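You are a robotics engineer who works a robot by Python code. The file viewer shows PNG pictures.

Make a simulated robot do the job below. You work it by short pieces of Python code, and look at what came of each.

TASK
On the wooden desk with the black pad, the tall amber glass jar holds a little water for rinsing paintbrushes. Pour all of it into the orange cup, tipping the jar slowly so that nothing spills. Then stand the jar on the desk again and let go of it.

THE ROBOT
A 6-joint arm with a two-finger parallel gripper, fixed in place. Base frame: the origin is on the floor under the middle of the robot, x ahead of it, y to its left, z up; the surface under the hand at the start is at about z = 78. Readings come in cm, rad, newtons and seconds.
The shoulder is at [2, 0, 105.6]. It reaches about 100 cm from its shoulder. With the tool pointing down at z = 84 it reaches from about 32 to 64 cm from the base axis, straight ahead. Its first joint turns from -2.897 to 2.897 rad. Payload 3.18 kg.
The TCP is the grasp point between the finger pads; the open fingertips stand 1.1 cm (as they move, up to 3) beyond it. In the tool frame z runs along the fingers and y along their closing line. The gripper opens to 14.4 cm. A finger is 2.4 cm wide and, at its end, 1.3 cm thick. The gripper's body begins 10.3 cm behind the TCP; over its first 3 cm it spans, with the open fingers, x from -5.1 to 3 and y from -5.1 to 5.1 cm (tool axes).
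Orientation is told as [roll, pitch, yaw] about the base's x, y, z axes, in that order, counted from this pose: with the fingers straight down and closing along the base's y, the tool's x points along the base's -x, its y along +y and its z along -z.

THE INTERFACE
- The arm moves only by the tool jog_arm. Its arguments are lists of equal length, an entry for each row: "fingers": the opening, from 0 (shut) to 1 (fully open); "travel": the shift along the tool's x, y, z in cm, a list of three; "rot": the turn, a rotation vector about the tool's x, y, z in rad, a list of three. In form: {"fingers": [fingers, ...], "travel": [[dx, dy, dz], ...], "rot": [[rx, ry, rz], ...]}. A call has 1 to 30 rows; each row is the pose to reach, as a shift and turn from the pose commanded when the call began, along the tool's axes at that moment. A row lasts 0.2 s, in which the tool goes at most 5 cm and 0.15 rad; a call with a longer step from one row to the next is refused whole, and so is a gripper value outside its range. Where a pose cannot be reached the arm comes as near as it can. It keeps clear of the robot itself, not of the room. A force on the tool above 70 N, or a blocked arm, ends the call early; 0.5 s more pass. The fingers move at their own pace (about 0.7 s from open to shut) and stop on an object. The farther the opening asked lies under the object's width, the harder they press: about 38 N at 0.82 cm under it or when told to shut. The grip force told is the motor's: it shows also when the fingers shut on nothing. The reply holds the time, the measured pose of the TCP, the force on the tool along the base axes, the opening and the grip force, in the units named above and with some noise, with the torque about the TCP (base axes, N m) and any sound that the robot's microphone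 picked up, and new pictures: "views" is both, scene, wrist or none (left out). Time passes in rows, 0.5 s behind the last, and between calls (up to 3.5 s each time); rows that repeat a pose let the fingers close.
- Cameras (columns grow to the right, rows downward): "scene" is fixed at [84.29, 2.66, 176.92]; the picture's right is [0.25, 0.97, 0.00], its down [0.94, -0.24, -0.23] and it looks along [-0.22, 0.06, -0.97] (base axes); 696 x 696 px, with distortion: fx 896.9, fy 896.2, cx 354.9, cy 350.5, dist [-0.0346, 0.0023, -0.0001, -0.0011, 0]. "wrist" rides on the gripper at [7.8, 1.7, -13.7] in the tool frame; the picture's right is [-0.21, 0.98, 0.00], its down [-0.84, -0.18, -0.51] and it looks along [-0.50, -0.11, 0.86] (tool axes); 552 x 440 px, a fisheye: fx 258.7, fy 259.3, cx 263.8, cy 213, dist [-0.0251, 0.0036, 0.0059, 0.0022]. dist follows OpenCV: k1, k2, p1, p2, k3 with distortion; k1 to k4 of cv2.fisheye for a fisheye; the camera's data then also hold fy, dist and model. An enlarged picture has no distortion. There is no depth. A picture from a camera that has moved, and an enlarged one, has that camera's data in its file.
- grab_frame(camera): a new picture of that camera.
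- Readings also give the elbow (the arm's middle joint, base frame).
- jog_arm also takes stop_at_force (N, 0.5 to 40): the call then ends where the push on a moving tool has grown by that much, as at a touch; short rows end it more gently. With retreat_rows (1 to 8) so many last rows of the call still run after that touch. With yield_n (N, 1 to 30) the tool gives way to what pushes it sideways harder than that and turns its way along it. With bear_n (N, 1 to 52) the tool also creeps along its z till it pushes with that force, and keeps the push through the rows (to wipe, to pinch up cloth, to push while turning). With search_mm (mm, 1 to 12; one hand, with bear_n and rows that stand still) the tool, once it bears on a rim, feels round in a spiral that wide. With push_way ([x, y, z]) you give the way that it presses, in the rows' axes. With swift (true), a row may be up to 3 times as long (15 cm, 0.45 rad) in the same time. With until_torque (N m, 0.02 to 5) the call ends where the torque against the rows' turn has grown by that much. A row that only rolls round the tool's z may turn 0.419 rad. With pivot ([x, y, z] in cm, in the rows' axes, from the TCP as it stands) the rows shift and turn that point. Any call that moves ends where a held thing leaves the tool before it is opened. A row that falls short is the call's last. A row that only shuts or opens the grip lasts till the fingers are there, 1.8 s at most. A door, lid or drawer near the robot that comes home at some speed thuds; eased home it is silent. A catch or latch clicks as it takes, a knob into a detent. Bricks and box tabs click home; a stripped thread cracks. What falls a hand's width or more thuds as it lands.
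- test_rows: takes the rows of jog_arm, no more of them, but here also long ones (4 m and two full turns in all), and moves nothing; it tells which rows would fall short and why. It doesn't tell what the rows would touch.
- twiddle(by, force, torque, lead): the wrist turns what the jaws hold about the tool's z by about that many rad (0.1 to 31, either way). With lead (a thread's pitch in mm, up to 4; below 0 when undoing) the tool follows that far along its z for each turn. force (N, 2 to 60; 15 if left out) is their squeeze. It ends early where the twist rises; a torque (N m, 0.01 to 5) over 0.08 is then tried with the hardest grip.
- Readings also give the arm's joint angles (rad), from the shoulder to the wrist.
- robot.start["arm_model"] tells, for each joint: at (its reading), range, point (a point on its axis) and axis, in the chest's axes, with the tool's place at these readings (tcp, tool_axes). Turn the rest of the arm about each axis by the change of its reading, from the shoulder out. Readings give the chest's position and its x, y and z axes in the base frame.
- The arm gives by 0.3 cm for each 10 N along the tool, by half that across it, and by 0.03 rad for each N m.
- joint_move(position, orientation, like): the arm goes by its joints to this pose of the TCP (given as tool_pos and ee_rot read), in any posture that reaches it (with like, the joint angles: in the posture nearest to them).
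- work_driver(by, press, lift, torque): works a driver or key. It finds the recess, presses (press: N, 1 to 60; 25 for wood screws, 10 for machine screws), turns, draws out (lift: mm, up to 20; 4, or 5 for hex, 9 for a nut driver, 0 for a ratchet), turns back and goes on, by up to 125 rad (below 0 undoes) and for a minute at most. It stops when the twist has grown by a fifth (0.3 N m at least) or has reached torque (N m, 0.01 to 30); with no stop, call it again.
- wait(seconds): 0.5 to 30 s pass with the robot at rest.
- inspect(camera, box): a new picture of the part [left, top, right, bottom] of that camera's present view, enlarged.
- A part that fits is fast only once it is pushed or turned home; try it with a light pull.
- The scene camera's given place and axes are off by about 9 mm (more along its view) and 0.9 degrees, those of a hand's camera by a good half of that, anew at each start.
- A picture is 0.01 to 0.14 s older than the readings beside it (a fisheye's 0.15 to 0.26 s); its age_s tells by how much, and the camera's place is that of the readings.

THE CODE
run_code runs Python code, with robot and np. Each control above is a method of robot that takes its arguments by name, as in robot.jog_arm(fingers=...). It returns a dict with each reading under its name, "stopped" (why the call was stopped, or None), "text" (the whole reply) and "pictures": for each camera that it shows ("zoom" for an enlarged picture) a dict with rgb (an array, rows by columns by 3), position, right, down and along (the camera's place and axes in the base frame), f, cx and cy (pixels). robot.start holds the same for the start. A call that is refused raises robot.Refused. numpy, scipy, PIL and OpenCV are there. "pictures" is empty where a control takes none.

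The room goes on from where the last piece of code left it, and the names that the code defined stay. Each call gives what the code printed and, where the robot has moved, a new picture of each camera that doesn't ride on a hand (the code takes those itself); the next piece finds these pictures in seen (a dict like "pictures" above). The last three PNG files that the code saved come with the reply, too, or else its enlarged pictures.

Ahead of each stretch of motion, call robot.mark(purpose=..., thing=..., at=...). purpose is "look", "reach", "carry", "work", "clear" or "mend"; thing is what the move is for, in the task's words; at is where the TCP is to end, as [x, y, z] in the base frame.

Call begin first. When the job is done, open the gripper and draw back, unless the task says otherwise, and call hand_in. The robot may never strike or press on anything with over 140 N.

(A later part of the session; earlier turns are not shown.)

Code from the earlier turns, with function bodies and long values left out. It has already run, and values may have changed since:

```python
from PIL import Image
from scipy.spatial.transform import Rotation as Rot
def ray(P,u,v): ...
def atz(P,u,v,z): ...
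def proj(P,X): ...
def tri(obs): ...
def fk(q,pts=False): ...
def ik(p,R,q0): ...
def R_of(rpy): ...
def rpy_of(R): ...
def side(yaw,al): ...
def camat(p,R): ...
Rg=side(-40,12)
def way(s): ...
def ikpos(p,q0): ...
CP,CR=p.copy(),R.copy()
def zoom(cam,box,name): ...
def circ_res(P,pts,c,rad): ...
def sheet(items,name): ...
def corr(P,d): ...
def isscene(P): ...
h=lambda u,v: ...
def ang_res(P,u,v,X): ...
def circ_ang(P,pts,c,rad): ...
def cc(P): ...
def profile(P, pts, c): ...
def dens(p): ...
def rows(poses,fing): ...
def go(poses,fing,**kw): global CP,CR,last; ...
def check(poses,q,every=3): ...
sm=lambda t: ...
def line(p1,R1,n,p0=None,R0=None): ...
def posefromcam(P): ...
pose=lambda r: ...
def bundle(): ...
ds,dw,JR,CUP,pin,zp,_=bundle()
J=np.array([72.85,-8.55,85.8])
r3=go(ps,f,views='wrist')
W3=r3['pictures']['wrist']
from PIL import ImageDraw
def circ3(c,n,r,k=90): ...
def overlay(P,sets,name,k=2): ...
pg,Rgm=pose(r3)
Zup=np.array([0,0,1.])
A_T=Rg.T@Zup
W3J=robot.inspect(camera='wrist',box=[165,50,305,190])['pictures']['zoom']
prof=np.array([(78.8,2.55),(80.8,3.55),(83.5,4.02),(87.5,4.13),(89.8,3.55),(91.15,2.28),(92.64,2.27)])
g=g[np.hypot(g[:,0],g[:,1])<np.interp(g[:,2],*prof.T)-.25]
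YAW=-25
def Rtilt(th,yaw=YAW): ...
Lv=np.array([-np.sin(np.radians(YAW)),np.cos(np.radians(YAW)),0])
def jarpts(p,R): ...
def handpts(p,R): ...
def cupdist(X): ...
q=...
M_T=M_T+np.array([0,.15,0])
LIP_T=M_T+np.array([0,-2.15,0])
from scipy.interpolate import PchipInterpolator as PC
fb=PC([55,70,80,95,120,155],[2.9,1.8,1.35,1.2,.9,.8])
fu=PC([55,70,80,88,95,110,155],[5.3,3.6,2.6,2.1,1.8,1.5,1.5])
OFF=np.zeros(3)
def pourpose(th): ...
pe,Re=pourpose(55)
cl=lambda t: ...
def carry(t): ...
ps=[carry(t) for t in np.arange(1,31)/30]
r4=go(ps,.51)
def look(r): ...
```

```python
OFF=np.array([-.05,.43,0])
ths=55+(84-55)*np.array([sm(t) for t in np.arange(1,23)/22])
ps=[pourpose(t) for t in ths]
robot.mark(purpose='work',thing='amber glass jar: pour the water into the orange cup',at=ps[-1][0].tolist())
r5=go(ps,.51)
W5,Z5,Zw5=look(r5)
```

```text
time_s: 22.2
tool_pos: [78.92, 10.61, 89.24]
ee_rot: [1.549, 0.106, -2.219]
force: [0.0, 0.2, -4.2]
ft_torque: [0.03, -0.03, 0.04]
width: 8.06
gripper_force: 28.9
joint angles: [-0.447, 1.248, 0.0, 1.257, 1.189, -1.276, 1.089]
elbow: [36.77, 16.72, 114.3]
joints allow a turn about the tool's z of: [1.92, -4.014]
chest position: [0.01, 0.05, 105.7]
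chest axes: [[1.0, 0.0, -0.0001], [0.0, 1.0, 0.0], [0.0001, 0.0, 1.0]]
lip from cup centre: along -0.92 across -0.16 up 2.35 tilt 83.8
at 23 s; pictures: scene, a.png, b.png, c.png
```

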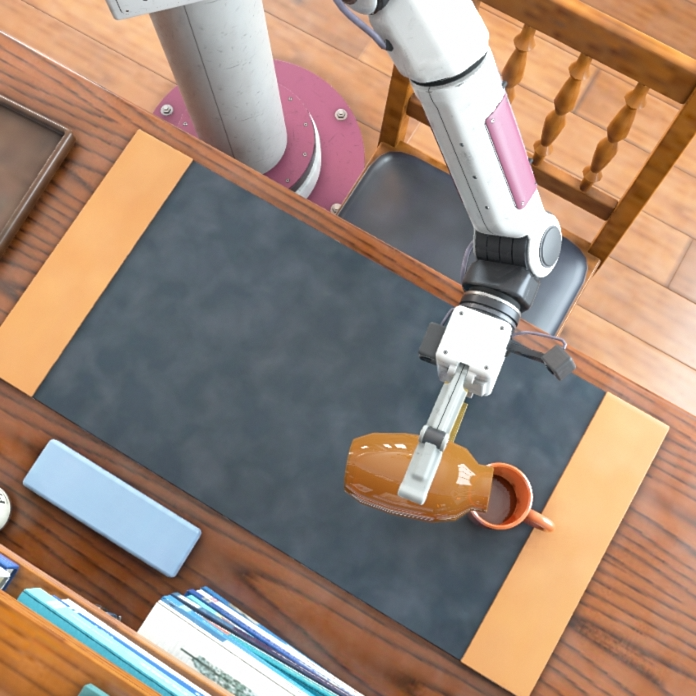

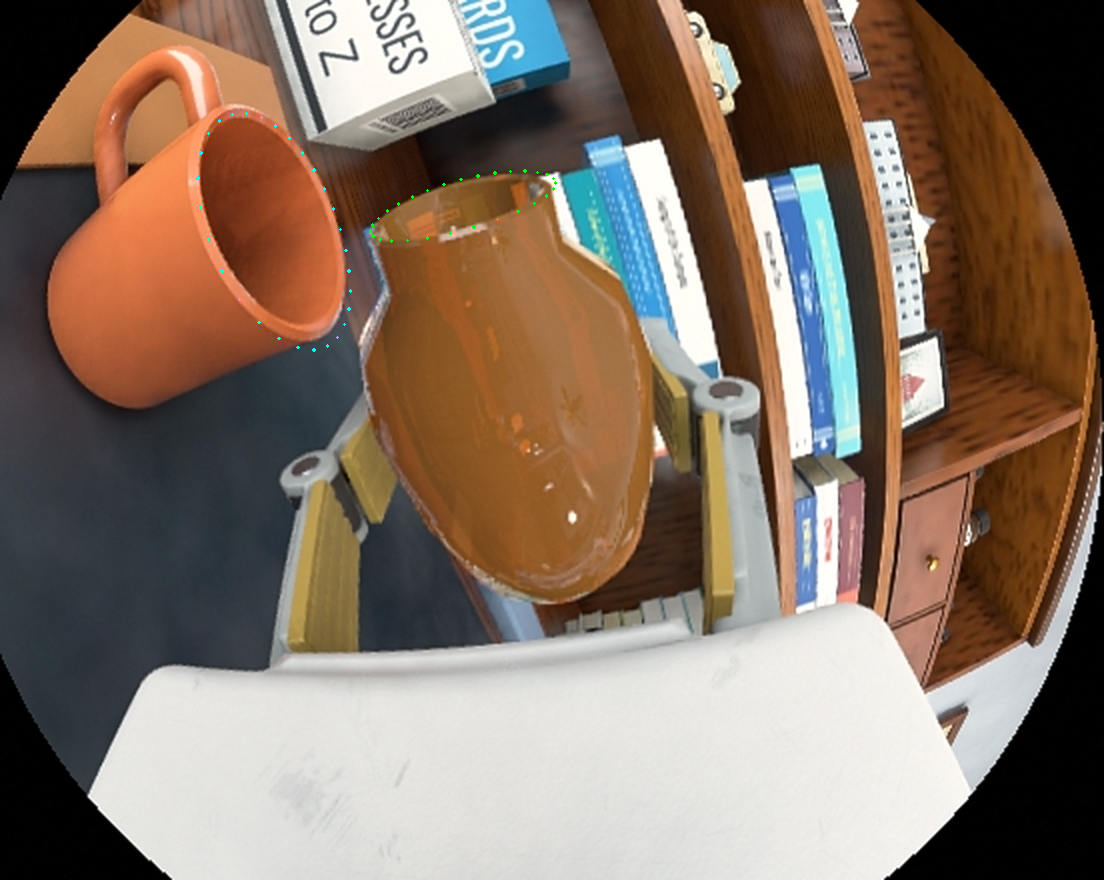

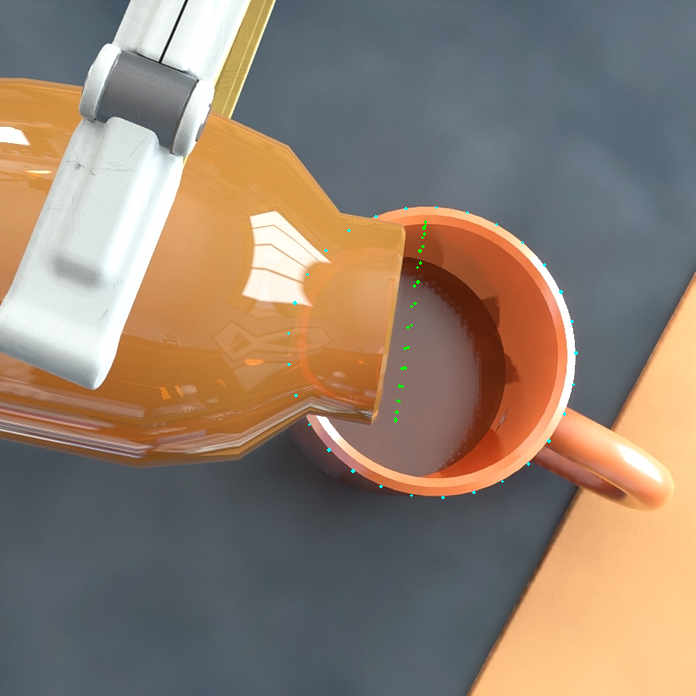

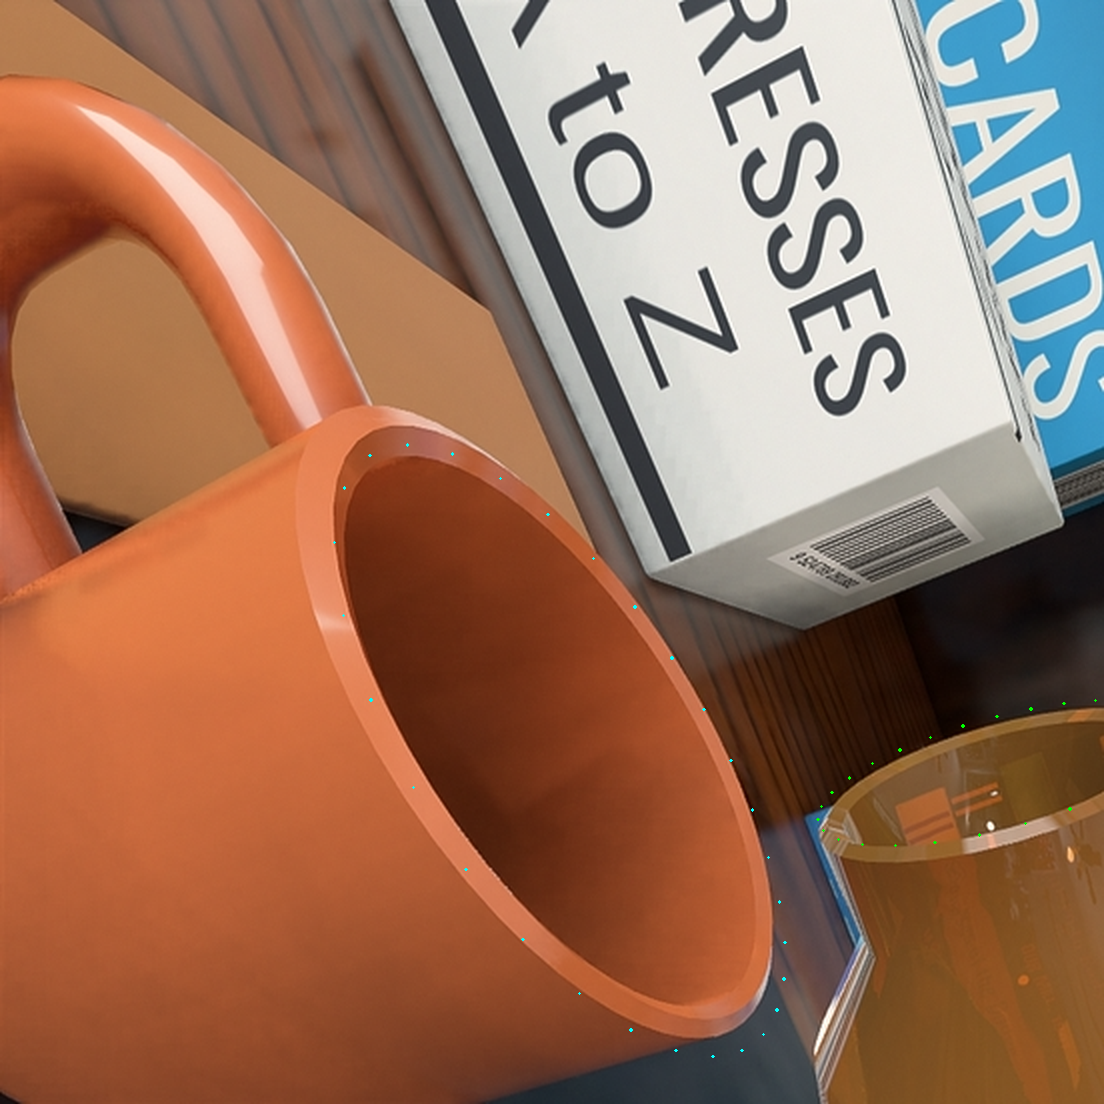

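```python
ps=[]
for t in np.arange(1,31)/30:
    OFF=np.array([-.05,.43,0])+sm(cl(t*3))*np.array([.12,.08,0]); ps.append(pourpose(84+12*t))
robot.mark(purpose='work',thing='amber glass jar: pour the water into the orange cup',at=ps[-1][0].tolist())
r6=go(ps,.51,views='both')
W6,Z6,Zw6=look(r6)
Image.fromarray(r6['pictures']['wrist']['rgb']).resize((1104,880),Image.LANCZOS).save('a.png')
```

```text
time_s: 29.4
tool_pos: [79.17, 11.14, 90.03]
ee_rot: [1.59, -0.105, -2.22]
force: [-0.6, 0.5, -2.9]
ft_torque: [0.05, -0.03, -0.01]
width: 8.06
gripper_force: 28.8
joint angles: [-0.452, 1.264, 0.0, 1.223, 1.173, -1.309, 0.871]
elbow: [36.74, 16.93, 113.7]
joints allow a turn about the tool's z of: [2.094, -3.84]
chest position: [0.01, 0.05, 105.7]
chest axes: [[1.0, 0.0, -0.0001], [0.0, 1.0, 0.0], [0.0001, 0.0, 1.0]]
lip from cup centre: along -0.78 across -0.16 up 1.69 tilt 96.1
at 30 s; pictures: scene, b.png, c.png, a.png
```

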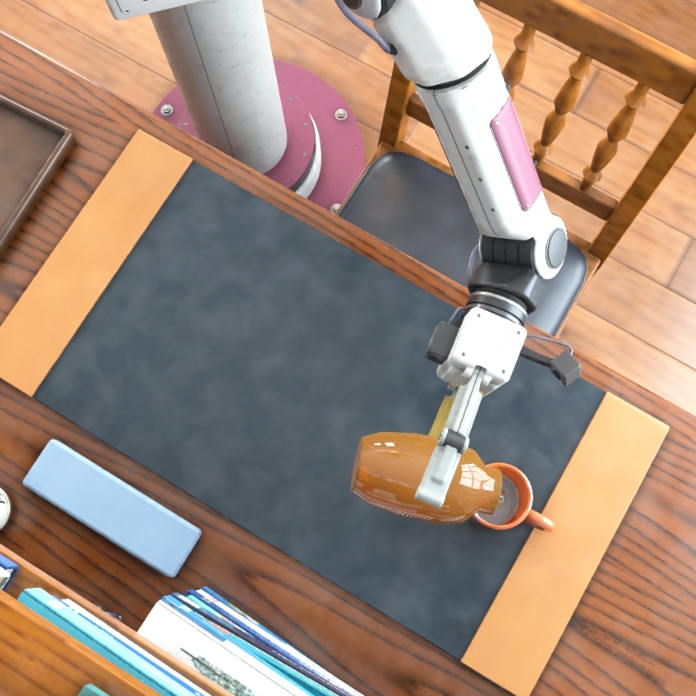

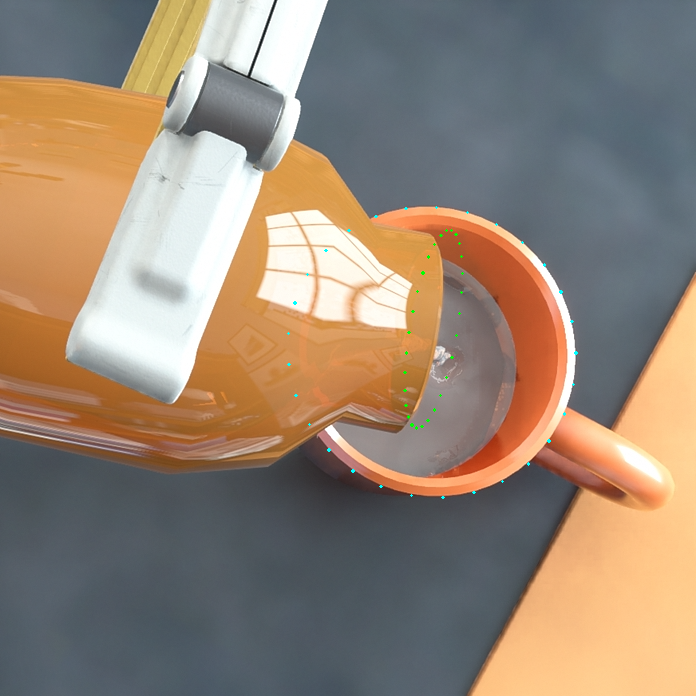

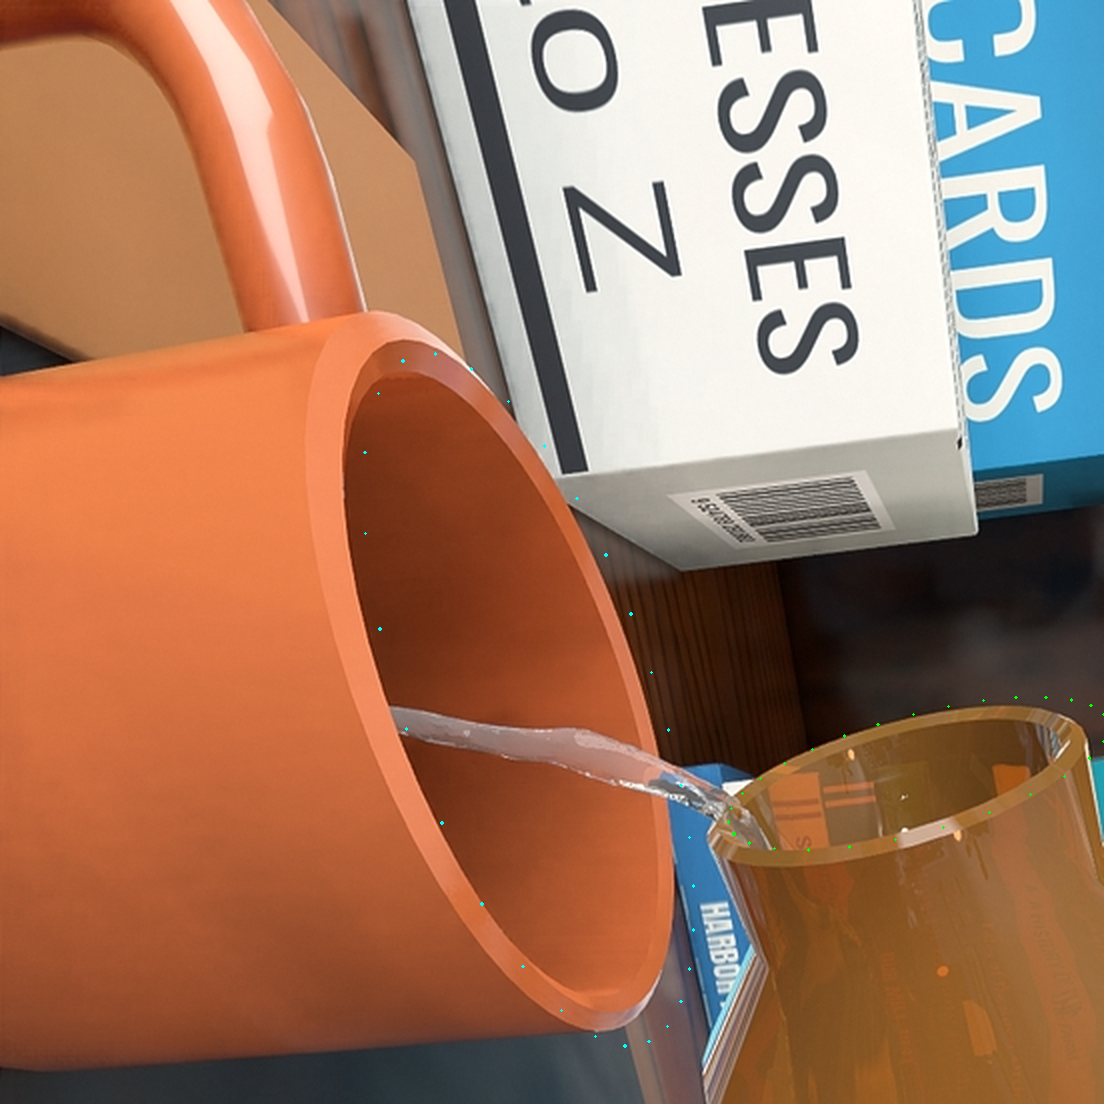

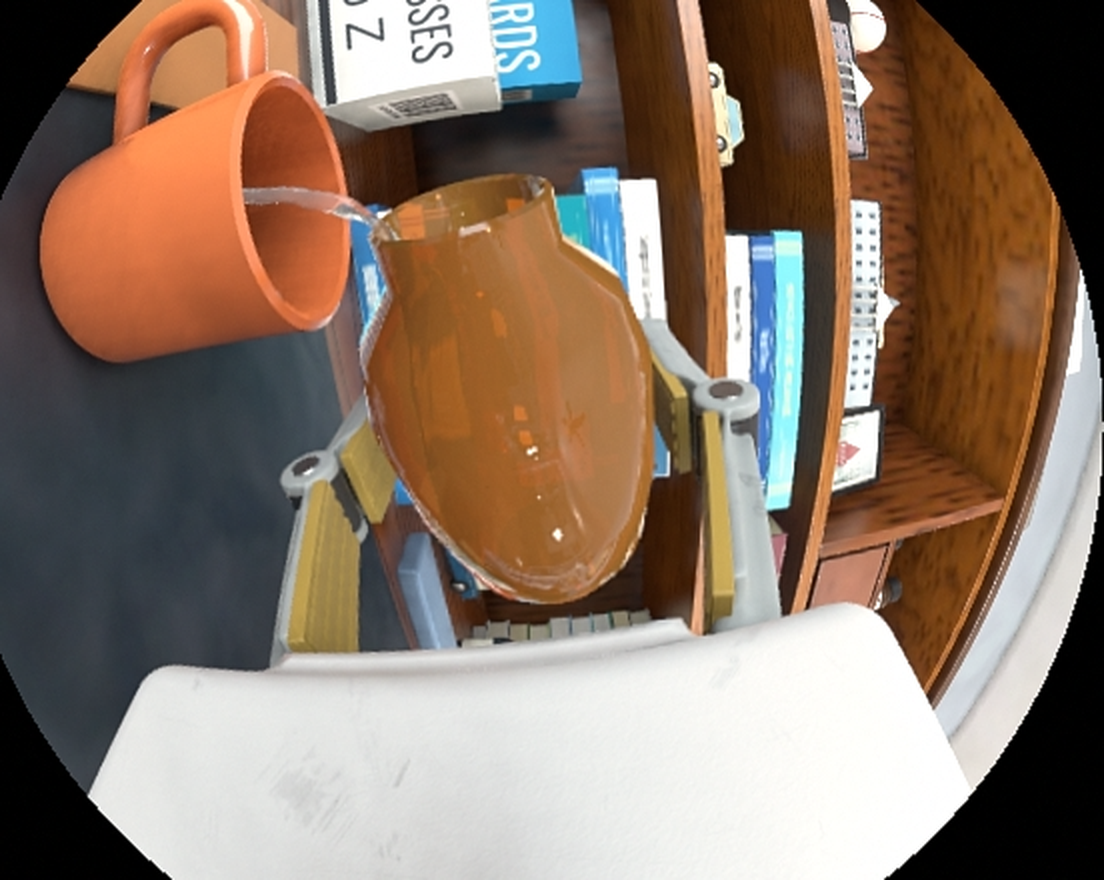

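```python
robot.mark(purpose='work',thing='amber glass jar: pour the water into the orange cup',at=pourpose(145)[0].tolist())
ps=[pourpose(96+14*t+7*t*t) for t in np.arange(1,31)/30]
r7=go(ps,.51,views='wrist')
if not r7['stopped']:
    ps=[pourpose(117+28*(t+.6*t*t*(1-t))) for t in np.arange(1,26)/25]
    r8=go(ps,.51)
    W8,Z8,Zw8=look(r8)
```

```text
time_s: 36.6
tool_pos: [80.01, 12.55, 92.02]
ee_rot: [1.672, -0.46, -2.245]
force: [-0.5, -0.4, -2.3]
ft_torque: [0.02, -0.03, 0.02]
width: 8.06
gripper_force: 28.2
joint angles: [-0.464, 1.285, 0.0, 1.166, 1.134, -1.347, 0.49]
elbow: [36.62, 17.68, 112.91]
joints allow a turn about the tool's z of: [2.443, -3.491]
chest position: [0.0, 0.05, 105.7]
chest axes: [[1.0, 0.0, -0.0001], [0.0, 1.0, 0.0], [0.0001, 0.0, 1.0]]
time_s: 42.0
tool_pos: [81.27, 15.51, 93.72]
ee_rot: [1.859, -0.927, -2.363]
force: [-0.8, 0.6, -2.3]
ft_torque: [0.0, 0.01, -0.02]
width: 8.06
gripper_force: 28.0
joint angles: [-0.476, 1.314, 0.0, 1.107, 1.045, -1.365, 0.005]
elbow: [36.69, 17.98, 111.93]
joints allow a turn about the tool's z of: [2.967, -2.967]
chest position: [0.01, 0.05, 105.7]
chest axes: [[1.0, 0.0, -0.0001], [0.0, 1.0, 0.0], [0.0001, 0.0, 1.0]]
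lip from cup centre: along -0.23 across -0.11 up 1.46 tilt 144.9
at 42 s; pictures: scene, a.png, b.png, c.png
```

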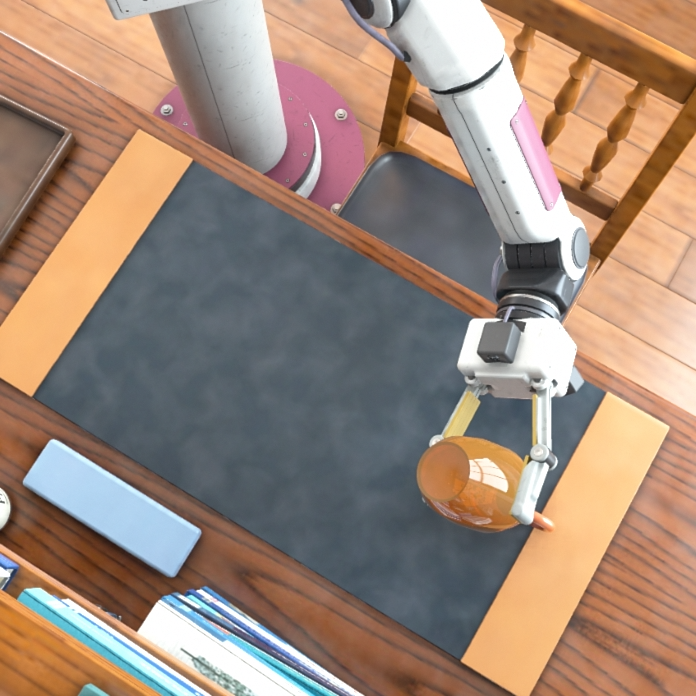

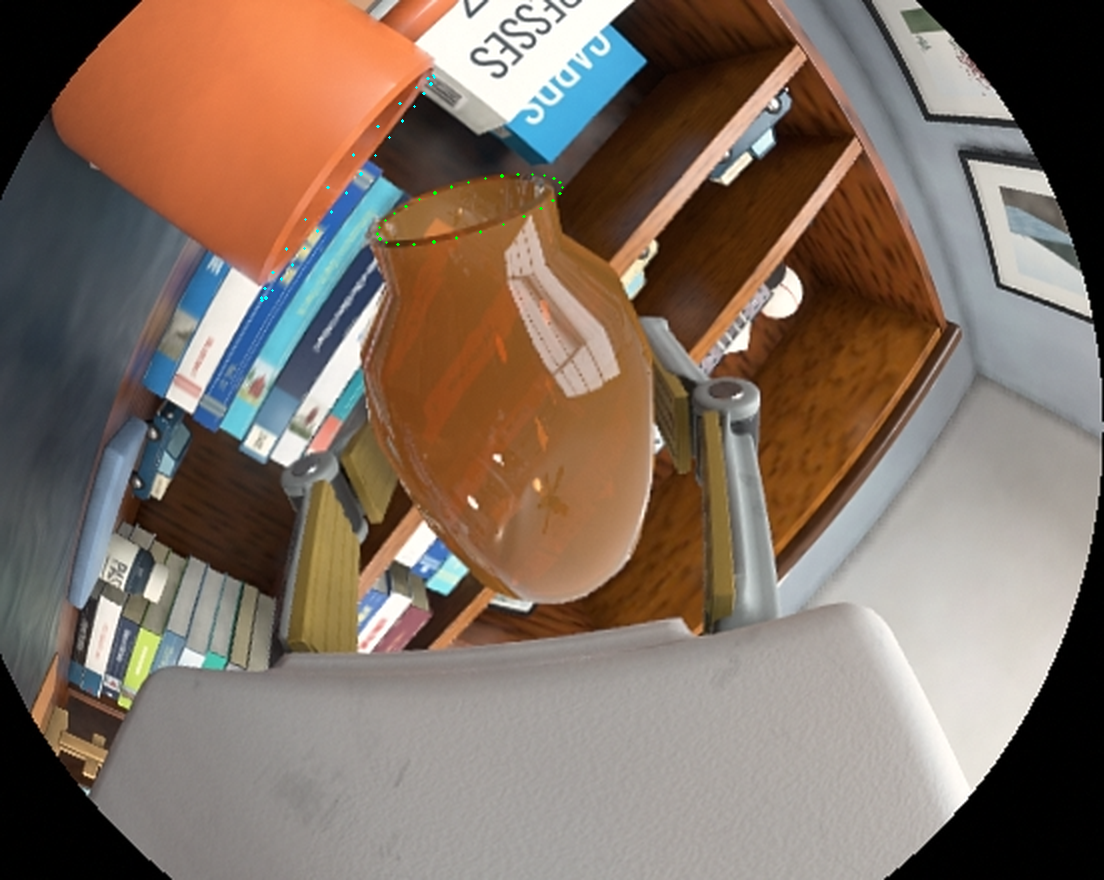

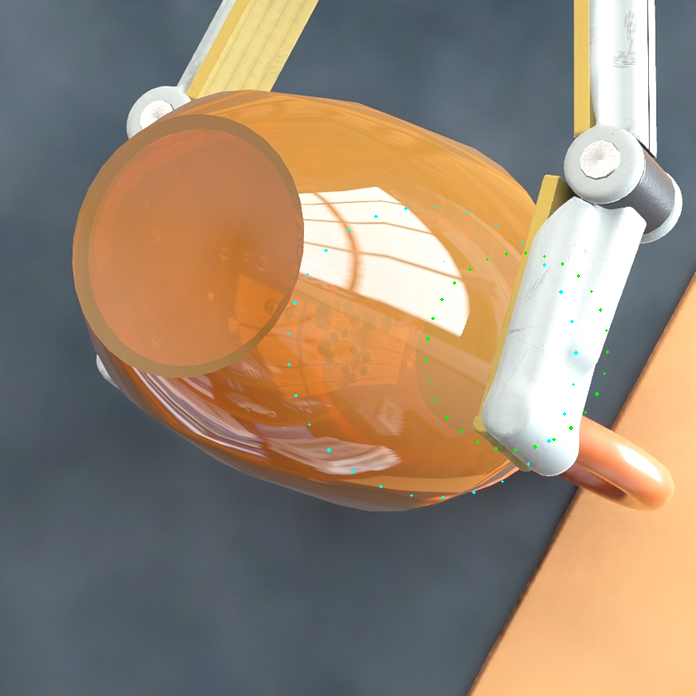

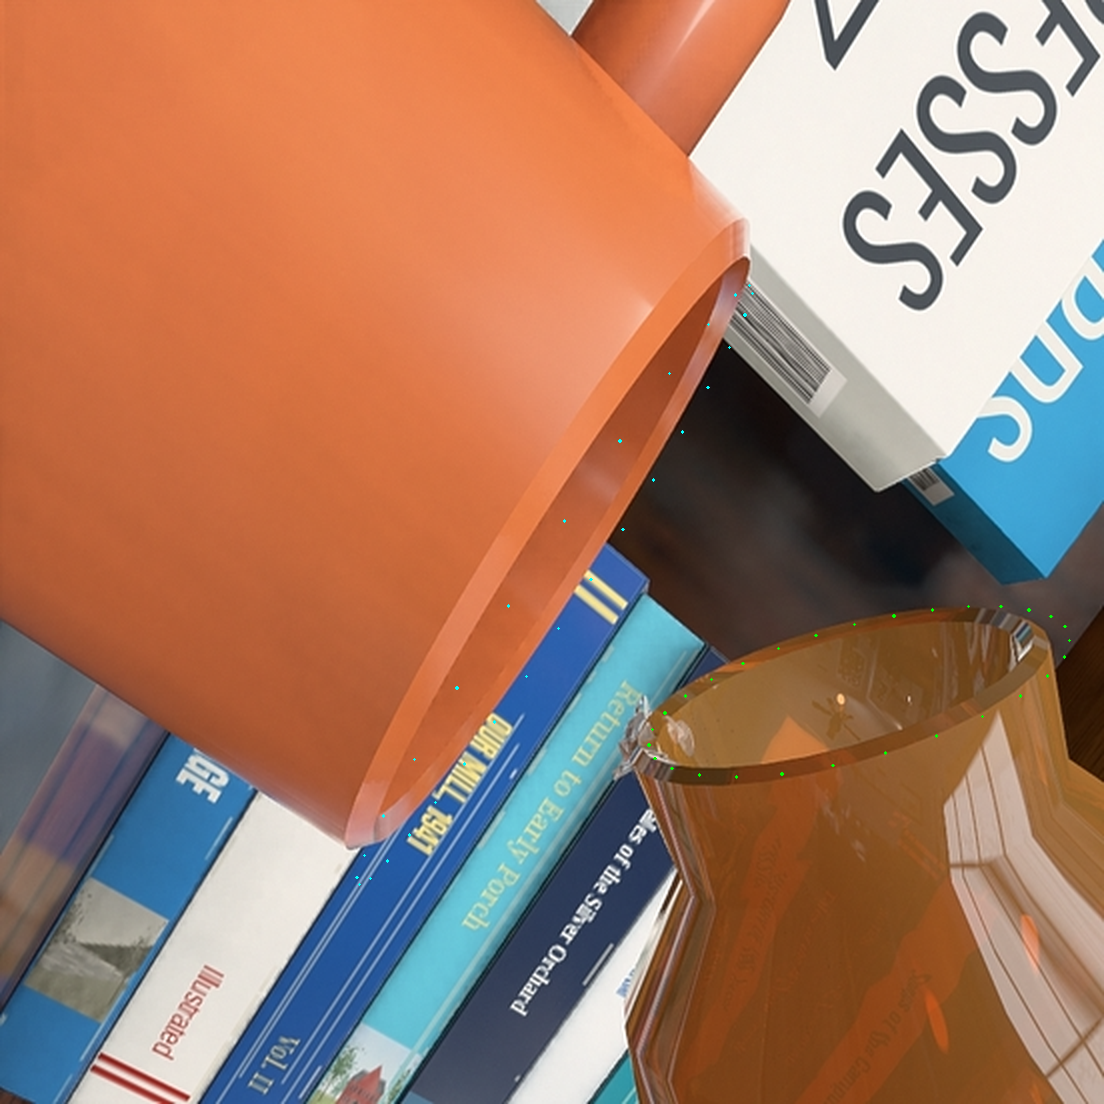

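```python
zoom('wrist',[160,80,280,200],'a.png')
r9=robot.wait(seconds=3); print(r9['text'])
zoom('wrist',[160,80,280,200],'b.png')
zoom('scene',[425,440,525,540],'c.png');
```

```text
a.png (552, 552, 3) {'position': array([73.62, 27.11, 86.07]), 'right': array([0.249, 0.637, 0.73 ]), 'down': array([-0.846, -0.225,  0.484]), 'along': array([ 0.472, -0.737,  0.483]), 'f': 989.5, 'cx': 477.0, 'cy': 601.4, 'age_s': 0.175}
time_s: 45.0
tool_pos: [81.27, 15.51, 93.73]
ee_rot: [1.863, -0.927, -2.365]
force: [-1.2, 0.0, -2.5]
mean force: [0.01, 0.01, -2.35]
ft_torque: [0.05, -0.02, -0.02]
width: 8.06
gripper_force: 28.9
joint angles: [-0.475, 1.314, 0.0, 1.107, 1.044, -1.367, 0.003]
elbow: [36.69, 17.98, 111.93]
chest position: [0.0, 0.05, 105.7]
chest axes: [[1.0, 0.0, -0.0001], [0.0, 1.0, 0.0], [0.0001, 0.0, 1.0]]
b.png (552, 552, 3) {'position': array([73.7 , 27.01, 86.  ]), 'right': array([0.248, 0.639, 0.728]), 'down': array([-0.847, -0.222,  0.483]), 'along': array([ 0.47 , -0.737,  0.486]), 'f': 989.5, 'cx': 477.0, 'cy': 601.4, 'age_s': 0.175}
c.png (696, 696, 3) {'position': array([ 84.29,   2.66, 176.92]), 'right': array([0.248, 0.969, 0.   ]), 'down': array([ 0.943, -0.242, -0.229]), 'along': array([-0.222,  0.057, -0.974]), 'f': 6202.5, 'cx': -485.1, 'cy': -619.8, 'age_s': 0.068}
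at 45 s; pictures: scene, a.png, b.png, c.png
```

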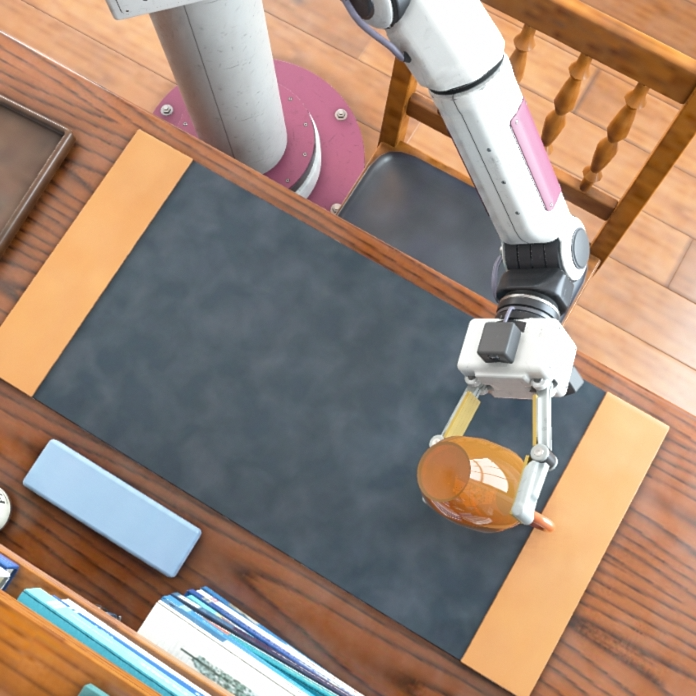

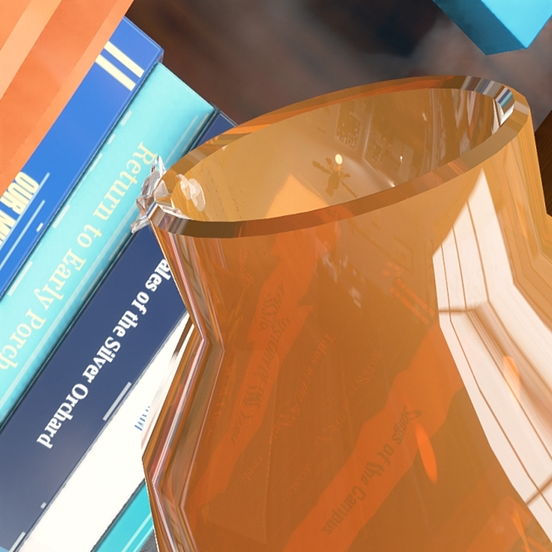

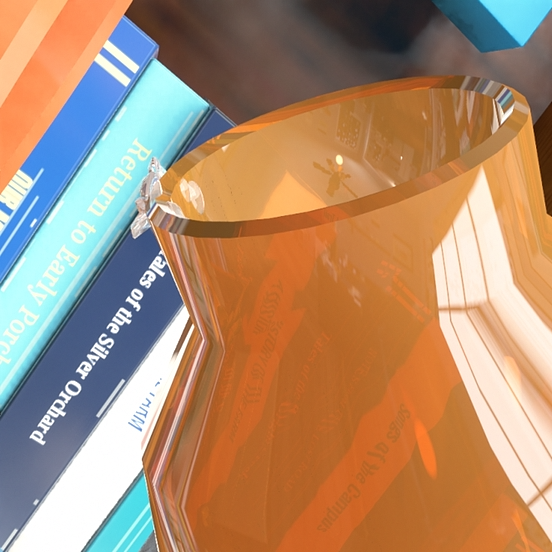

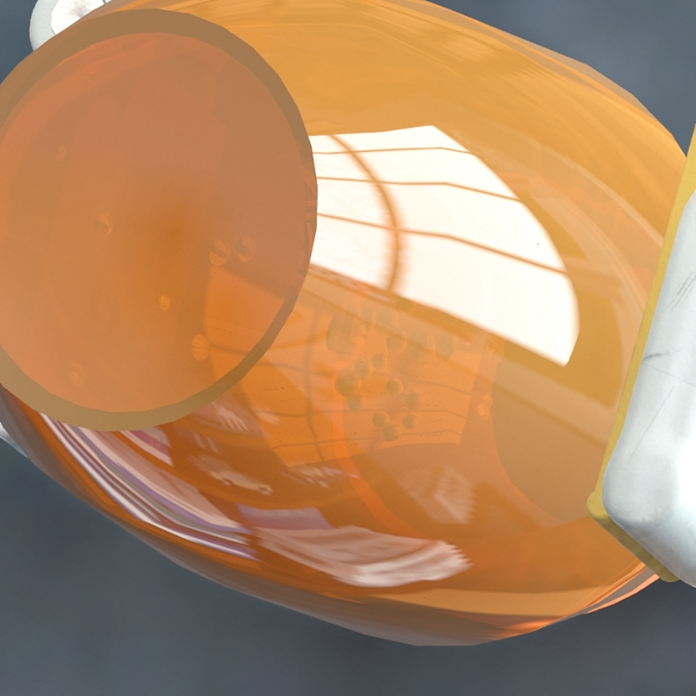

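```python
robot.mark(purpose='work',thing='amber glass jar: tip it back over the orange cup',at=pourpose(55)[0].tolist())
ps=[pourpose(145-90*sm(t)) for t in np.arange(1,25)/24]
r10=go(ps,.51)
if not r10['stopped']:
    W10=robot.grab_frame(camera='wrist')['pictures']['wrist']
    pe=CP.copy()
    robot.mark(purpose='carry',thing='amber glass jar',at=J.tolist())
    ps=[carry(1-t) for t in np.arange(1,29)/28]+[(J,Rg)]*2
    r11=go(ps,.51,views='wrist')
    W11=r11['pictures']['wrist']
    Image.fromarray(np.hstack([W3['rgb'],W11['rgb']])).save('a.png')
    zoom('scene',[420,415,580,575],'b.png'); zoom('scene',[165,410,285,530],'c.png')
```

```text
time_s: 50.4
tool_pos: [78.19, 9.53, 88.64]
ee_rot: [1.422, 0.594, -2.265]
force: [0.5, 0.5, -2.5]
ft_torque: [0.05, 0.01, -0.01]
width: 8.06
gripper_force: 28.6
joint angles: [-0.424, 1.169, 0.0, 1.368, 1.182, -1.171, 1.613]
elbow: [36.32, 15.47, 117.34]
joints allow a turn about the tool's z of: [1.396, -4.538]
chest position: [0.0, 0.05, 105.7]
chest axes: [[1.0, 0.0, 0.0], [0.0, 1.0, 0.0], [0.0, 0.0, 1.0]]
time_s: 56.5
tool_pos: [72.8, -8.57, 85.9]
ee_rot: [-0.006, 1.362, 2.441]
force: [-0.9, -0.1, 0.8]
mean force: [-0.03, -0.38, -0.61]
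ft_torque: [0.06, -0.02, 0.02]
width: 8.06
gripper_force: 28.5
joint angles: [-0.159, 1.058, 0.0, 1.724, 0.949, -1.136, 2.847]
elbow: [37.61, 5.93, 121.55]
joints allow a turn about the tool's z of: [0.175, -5.76]
chest position: [0.0, 0.05, 105.7]
chest axes: [[1.0, 0.0, 0.0], [0.0, 1.0, 0.0], [0.0, 0.0, 1.0]]
b.png (696, 696, 3) {'position': array([ 84.29,   2.66, 176.92]), 'right': array([0.248, 0.969, 0.   ]), 'down': array([ 0.943, -0.242, -0.229]), 'along': array([-0.222,  0.057, -0.974]), 'f': 3871.0, 'cx': -281.1, 'cy': -278.8, 'age_s': 0.084}
c.png (696, 696, 3) {'position': array([ 84.29,   2.66, 176.92]), 'right': array([0.248, 0.969, 0.   ]), 'down': array([ 0.943, -0.242, -0.229]), 'along': array([-0.222,  0.057, -0.974]), 'f': 5177.2, 'cx': 1099.1, 'cy': -343.8, 'age_s': 0.084}
at 57 s; pictures: scene, a.png, b.png, c.png
```

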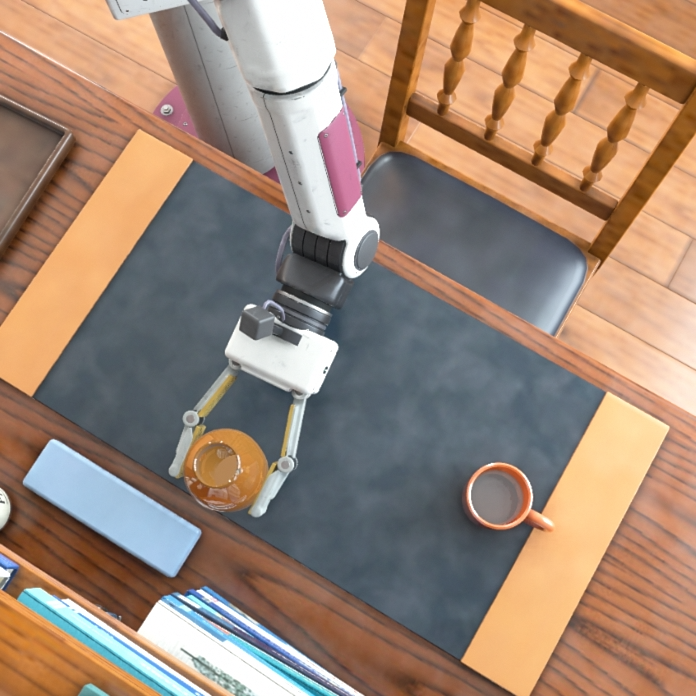

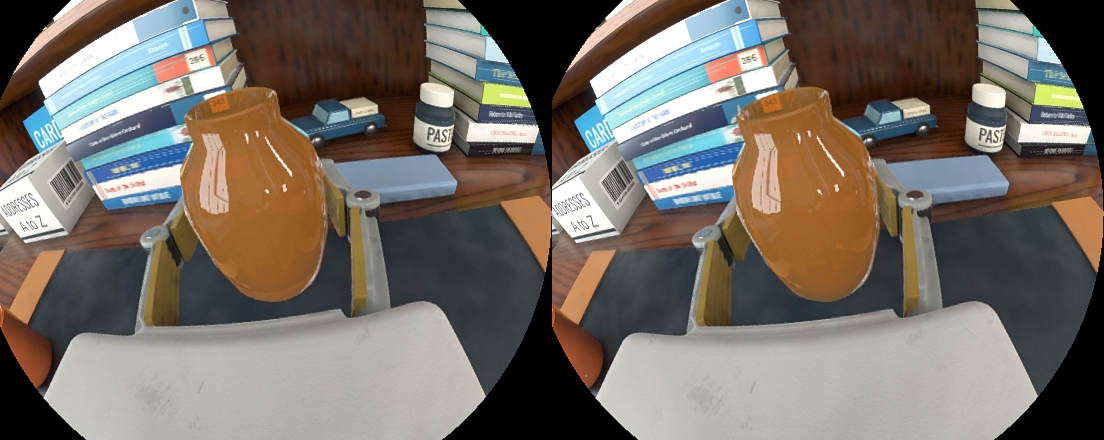

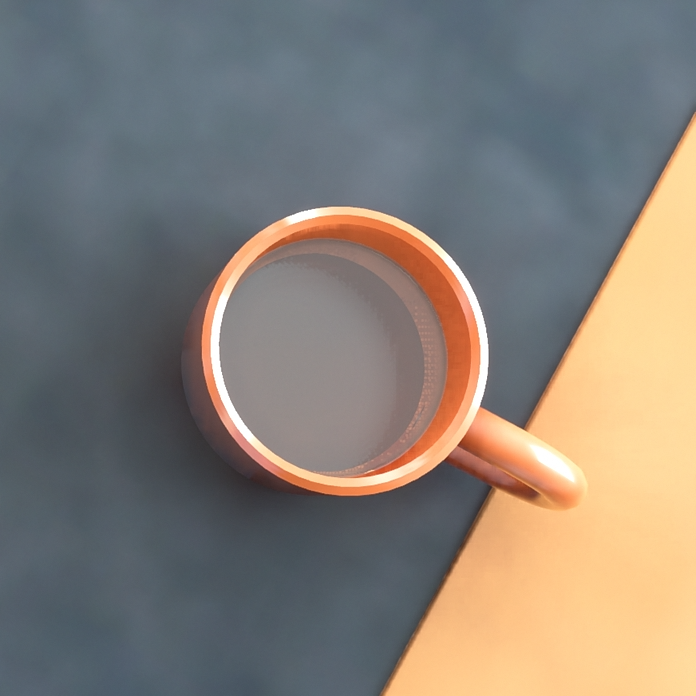

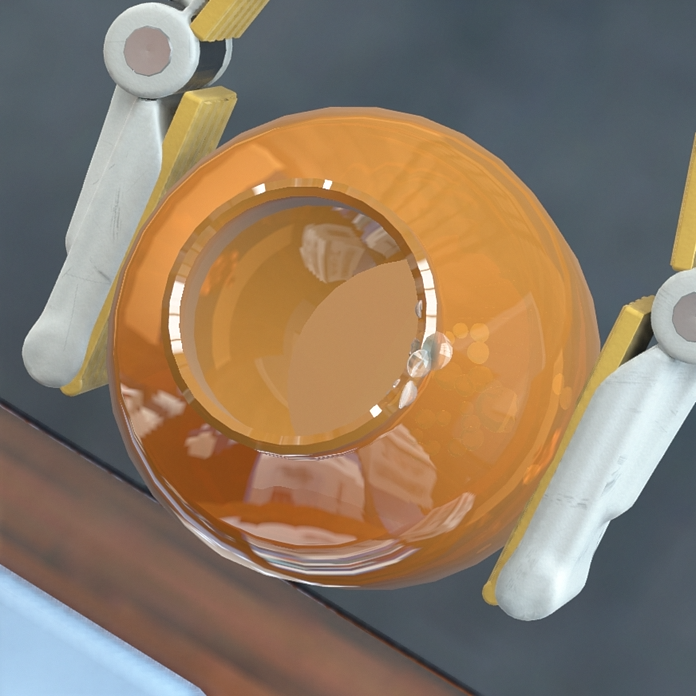

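```python
end=J-12*Rg[:,2]+np.array([0,0,3.])
robot.mark(purpose='clear',thing='amber glass jar',at=end.tolist())
ps=[(J,Rg)]*3+line(end,Rg,10); f=[.60,.72,.86]+[1.0]*10
r12=go(ps,f,views='wrist')
Image.fromarray(r12['pictures']['wrist']['rgb']).resize((1104,880),Image.LANCZOS).save('a.png')
u,v=proj(cc(r12['pictures']['wrist']),[JR[0],JR[1],85.5])[0].astype(int)
zoom('wrist',[int(u-80),int(v-80),int(u+80),int(v+80)],'b.png'); zoom('scene',[170,300,570,696],'c.png');
```

```text
time_s: 60.7
tool_pos: [63.81, -0.96, 91.26]
ee_rot: [-0.009, 1.36, 2.437]
force: [-0.5, -0.4, 0.3]
ft_torque: [0.0, 0.01, 0.01]
width: 14.38
gripper_force: 0.1
joint angles: [-0.36, 0.86, 0.0, 2.019, 1.121, -1.237, 2.902]
elbow: [32.56, 11.38, 128.25]
joints allow a turn about the tool's z of: [0.0, -5.76]
chest position: [0.0, 0.05, 105.7]
chest axes: [[1.0, 0.0, 0.0], [0.0, 1.0, 0.0], [0.0, 0.0, 1.0]]
b.png (552, 552, 3) {'position': array([ 53.8 ,   5.28, 101.72]), 'right': array([-0.66 , -0.722, -0.204]), 'down': array([-0.401,  0.57 , -0.717]), 'along': array([ 0.635, -0.392, -0.666]), 'f': 794.3, 'cx': 260.1, 'cy': 408.8, 'age_s': 0.158}
c.png (696, 696, 3) {'position': array([ 84.29,   2.66, 176.92]), 'right': array([0.248, 0.969, 0.   ]), 'down': array([ 0.943, -0.242, -0.229]), 'along': array([-0.222,  0.057, -0.974]), 'f': 1549.3, 'cx': 321.0, 'cy': 90.7, 'age_s': 0.084}
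at 61 s; pictures: scene, a.png, b.png, c.png
```

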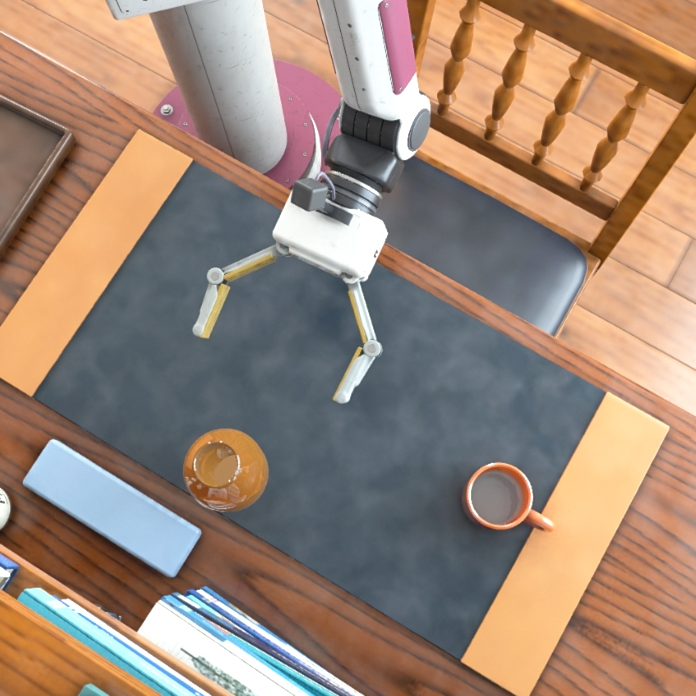

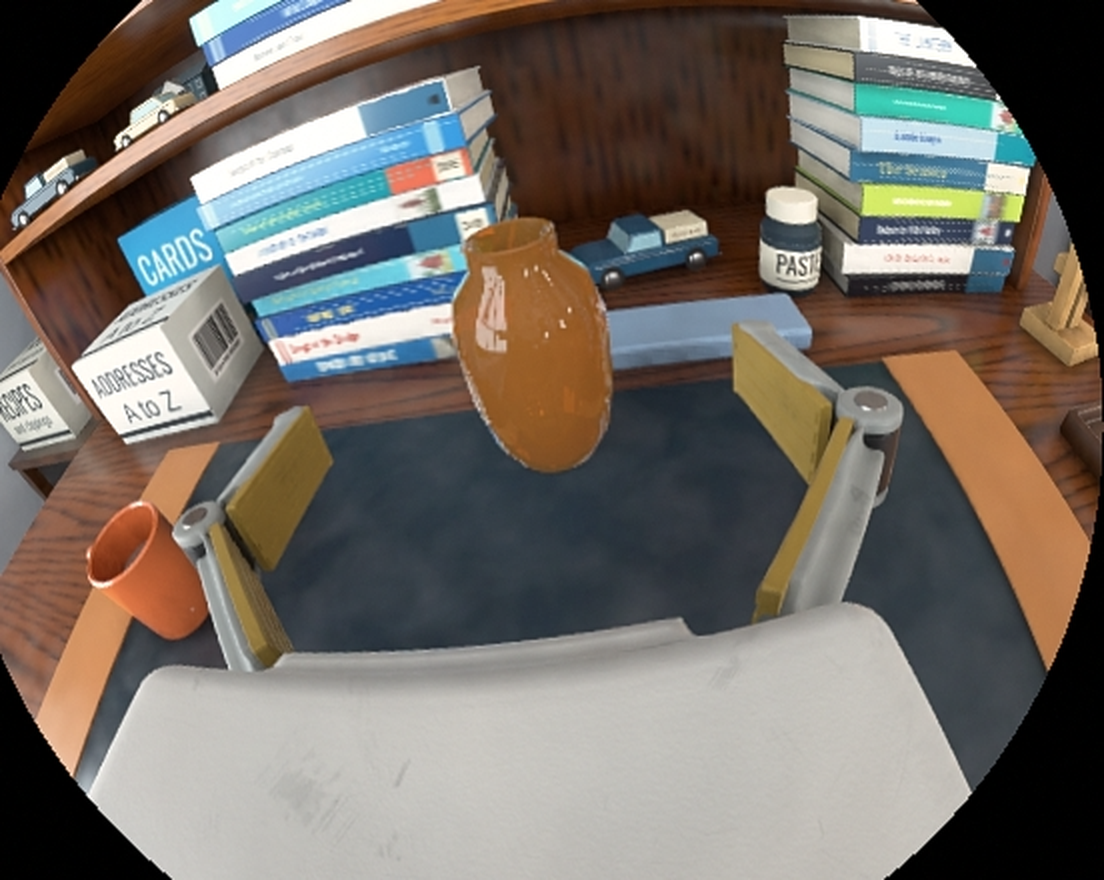

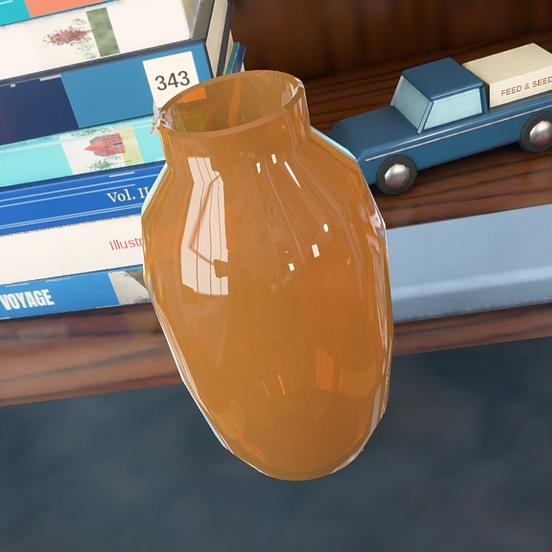

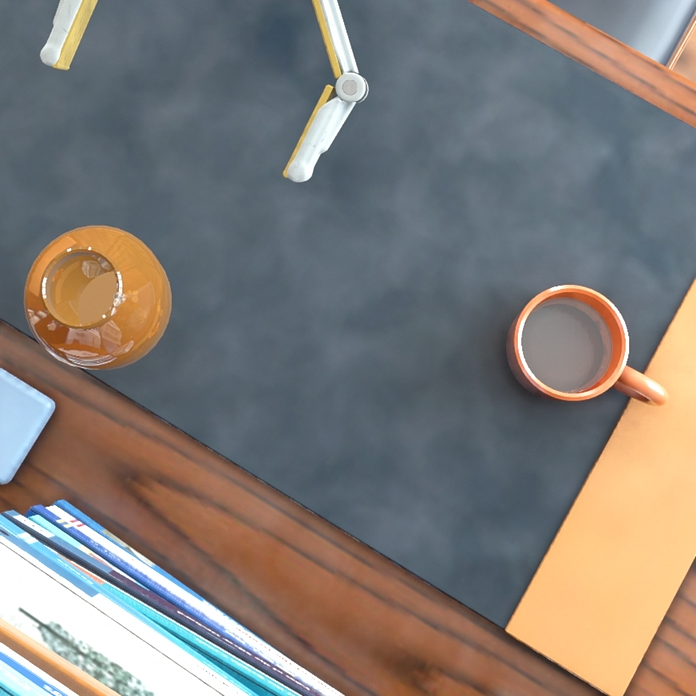

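```python
zoom('wrist',[38,245,118,325],'a.png'); zoom('wrist',[80,288,112,320],'b.png'); zoom('scene',[435,470,495,530],'c.png');
```

```text
a.png (552, 552, 3) {'position': array([ 53.8 ,   5.28, 101.72]), 'right': array([-0.66 , -0.722, -0.204]), 'down': array([-0.401,  0.57 , -0.717]), 'along': array([ 0.635, -0.392, -0.666]), 'f': 771.3, 'cx': 1046.9, 'cy': -37.4, 'age_s': 0.158}
b.png (552, 552, 3) {'position': array([ 53.8 ,   5.28, 101.72]), 'right': array([-0.66 , -0.722, -0.204]), 'down': array([-0.401,  0.57 , -0.717]), 'along': array([ 0.635, -0.392, -0.666]), 'f': 2059.2, 'cx': 1971.9, 'cy': -645.9, 'age_s': 0.158}
c.png (696, 696, 3) {'position': array([ 84.29,   2.66, 176.92]), 'right': array([0.248, 0.969, 0.   ]), 'down': array([ 0.943, -0.242, -0.229]), 'along': array([-0.222,  0.057, -0.974]), 'f': 10340.3, 'cx': -924.5, 'cy': -1380.7, 'age_s': 0.084}
at 61 s; pictures: a.png, b.png, c.png
```

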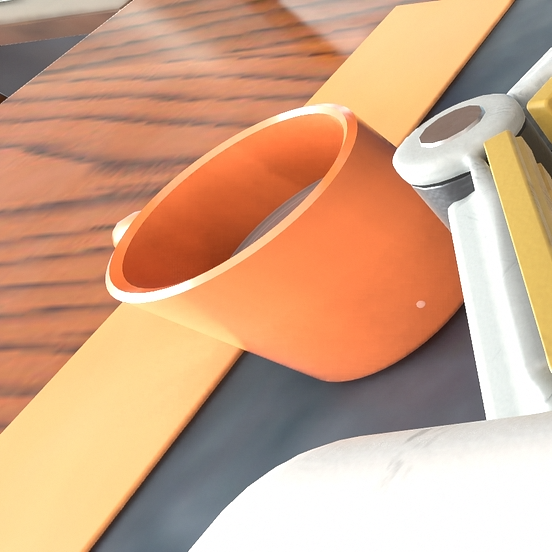

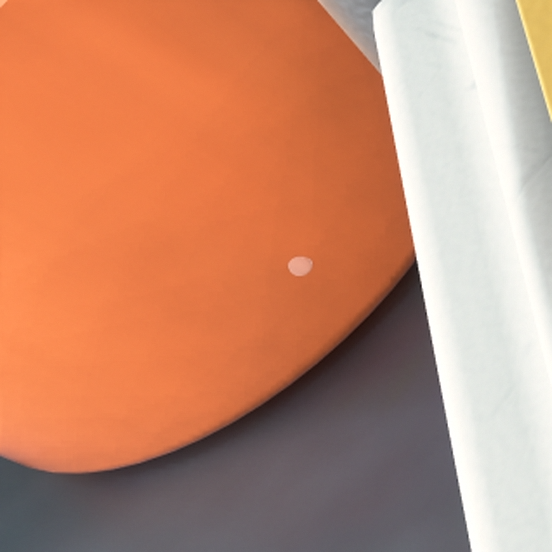

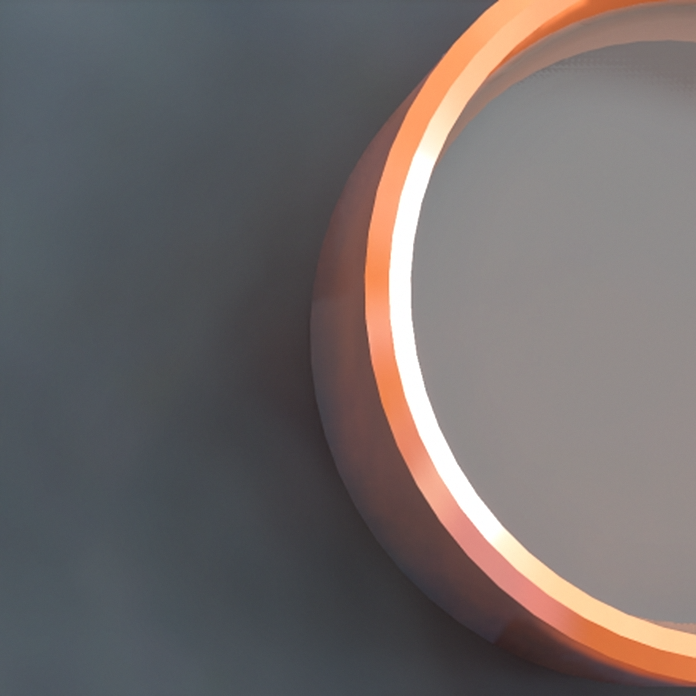

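Request:
hand_in()

```text
Handed in.
```

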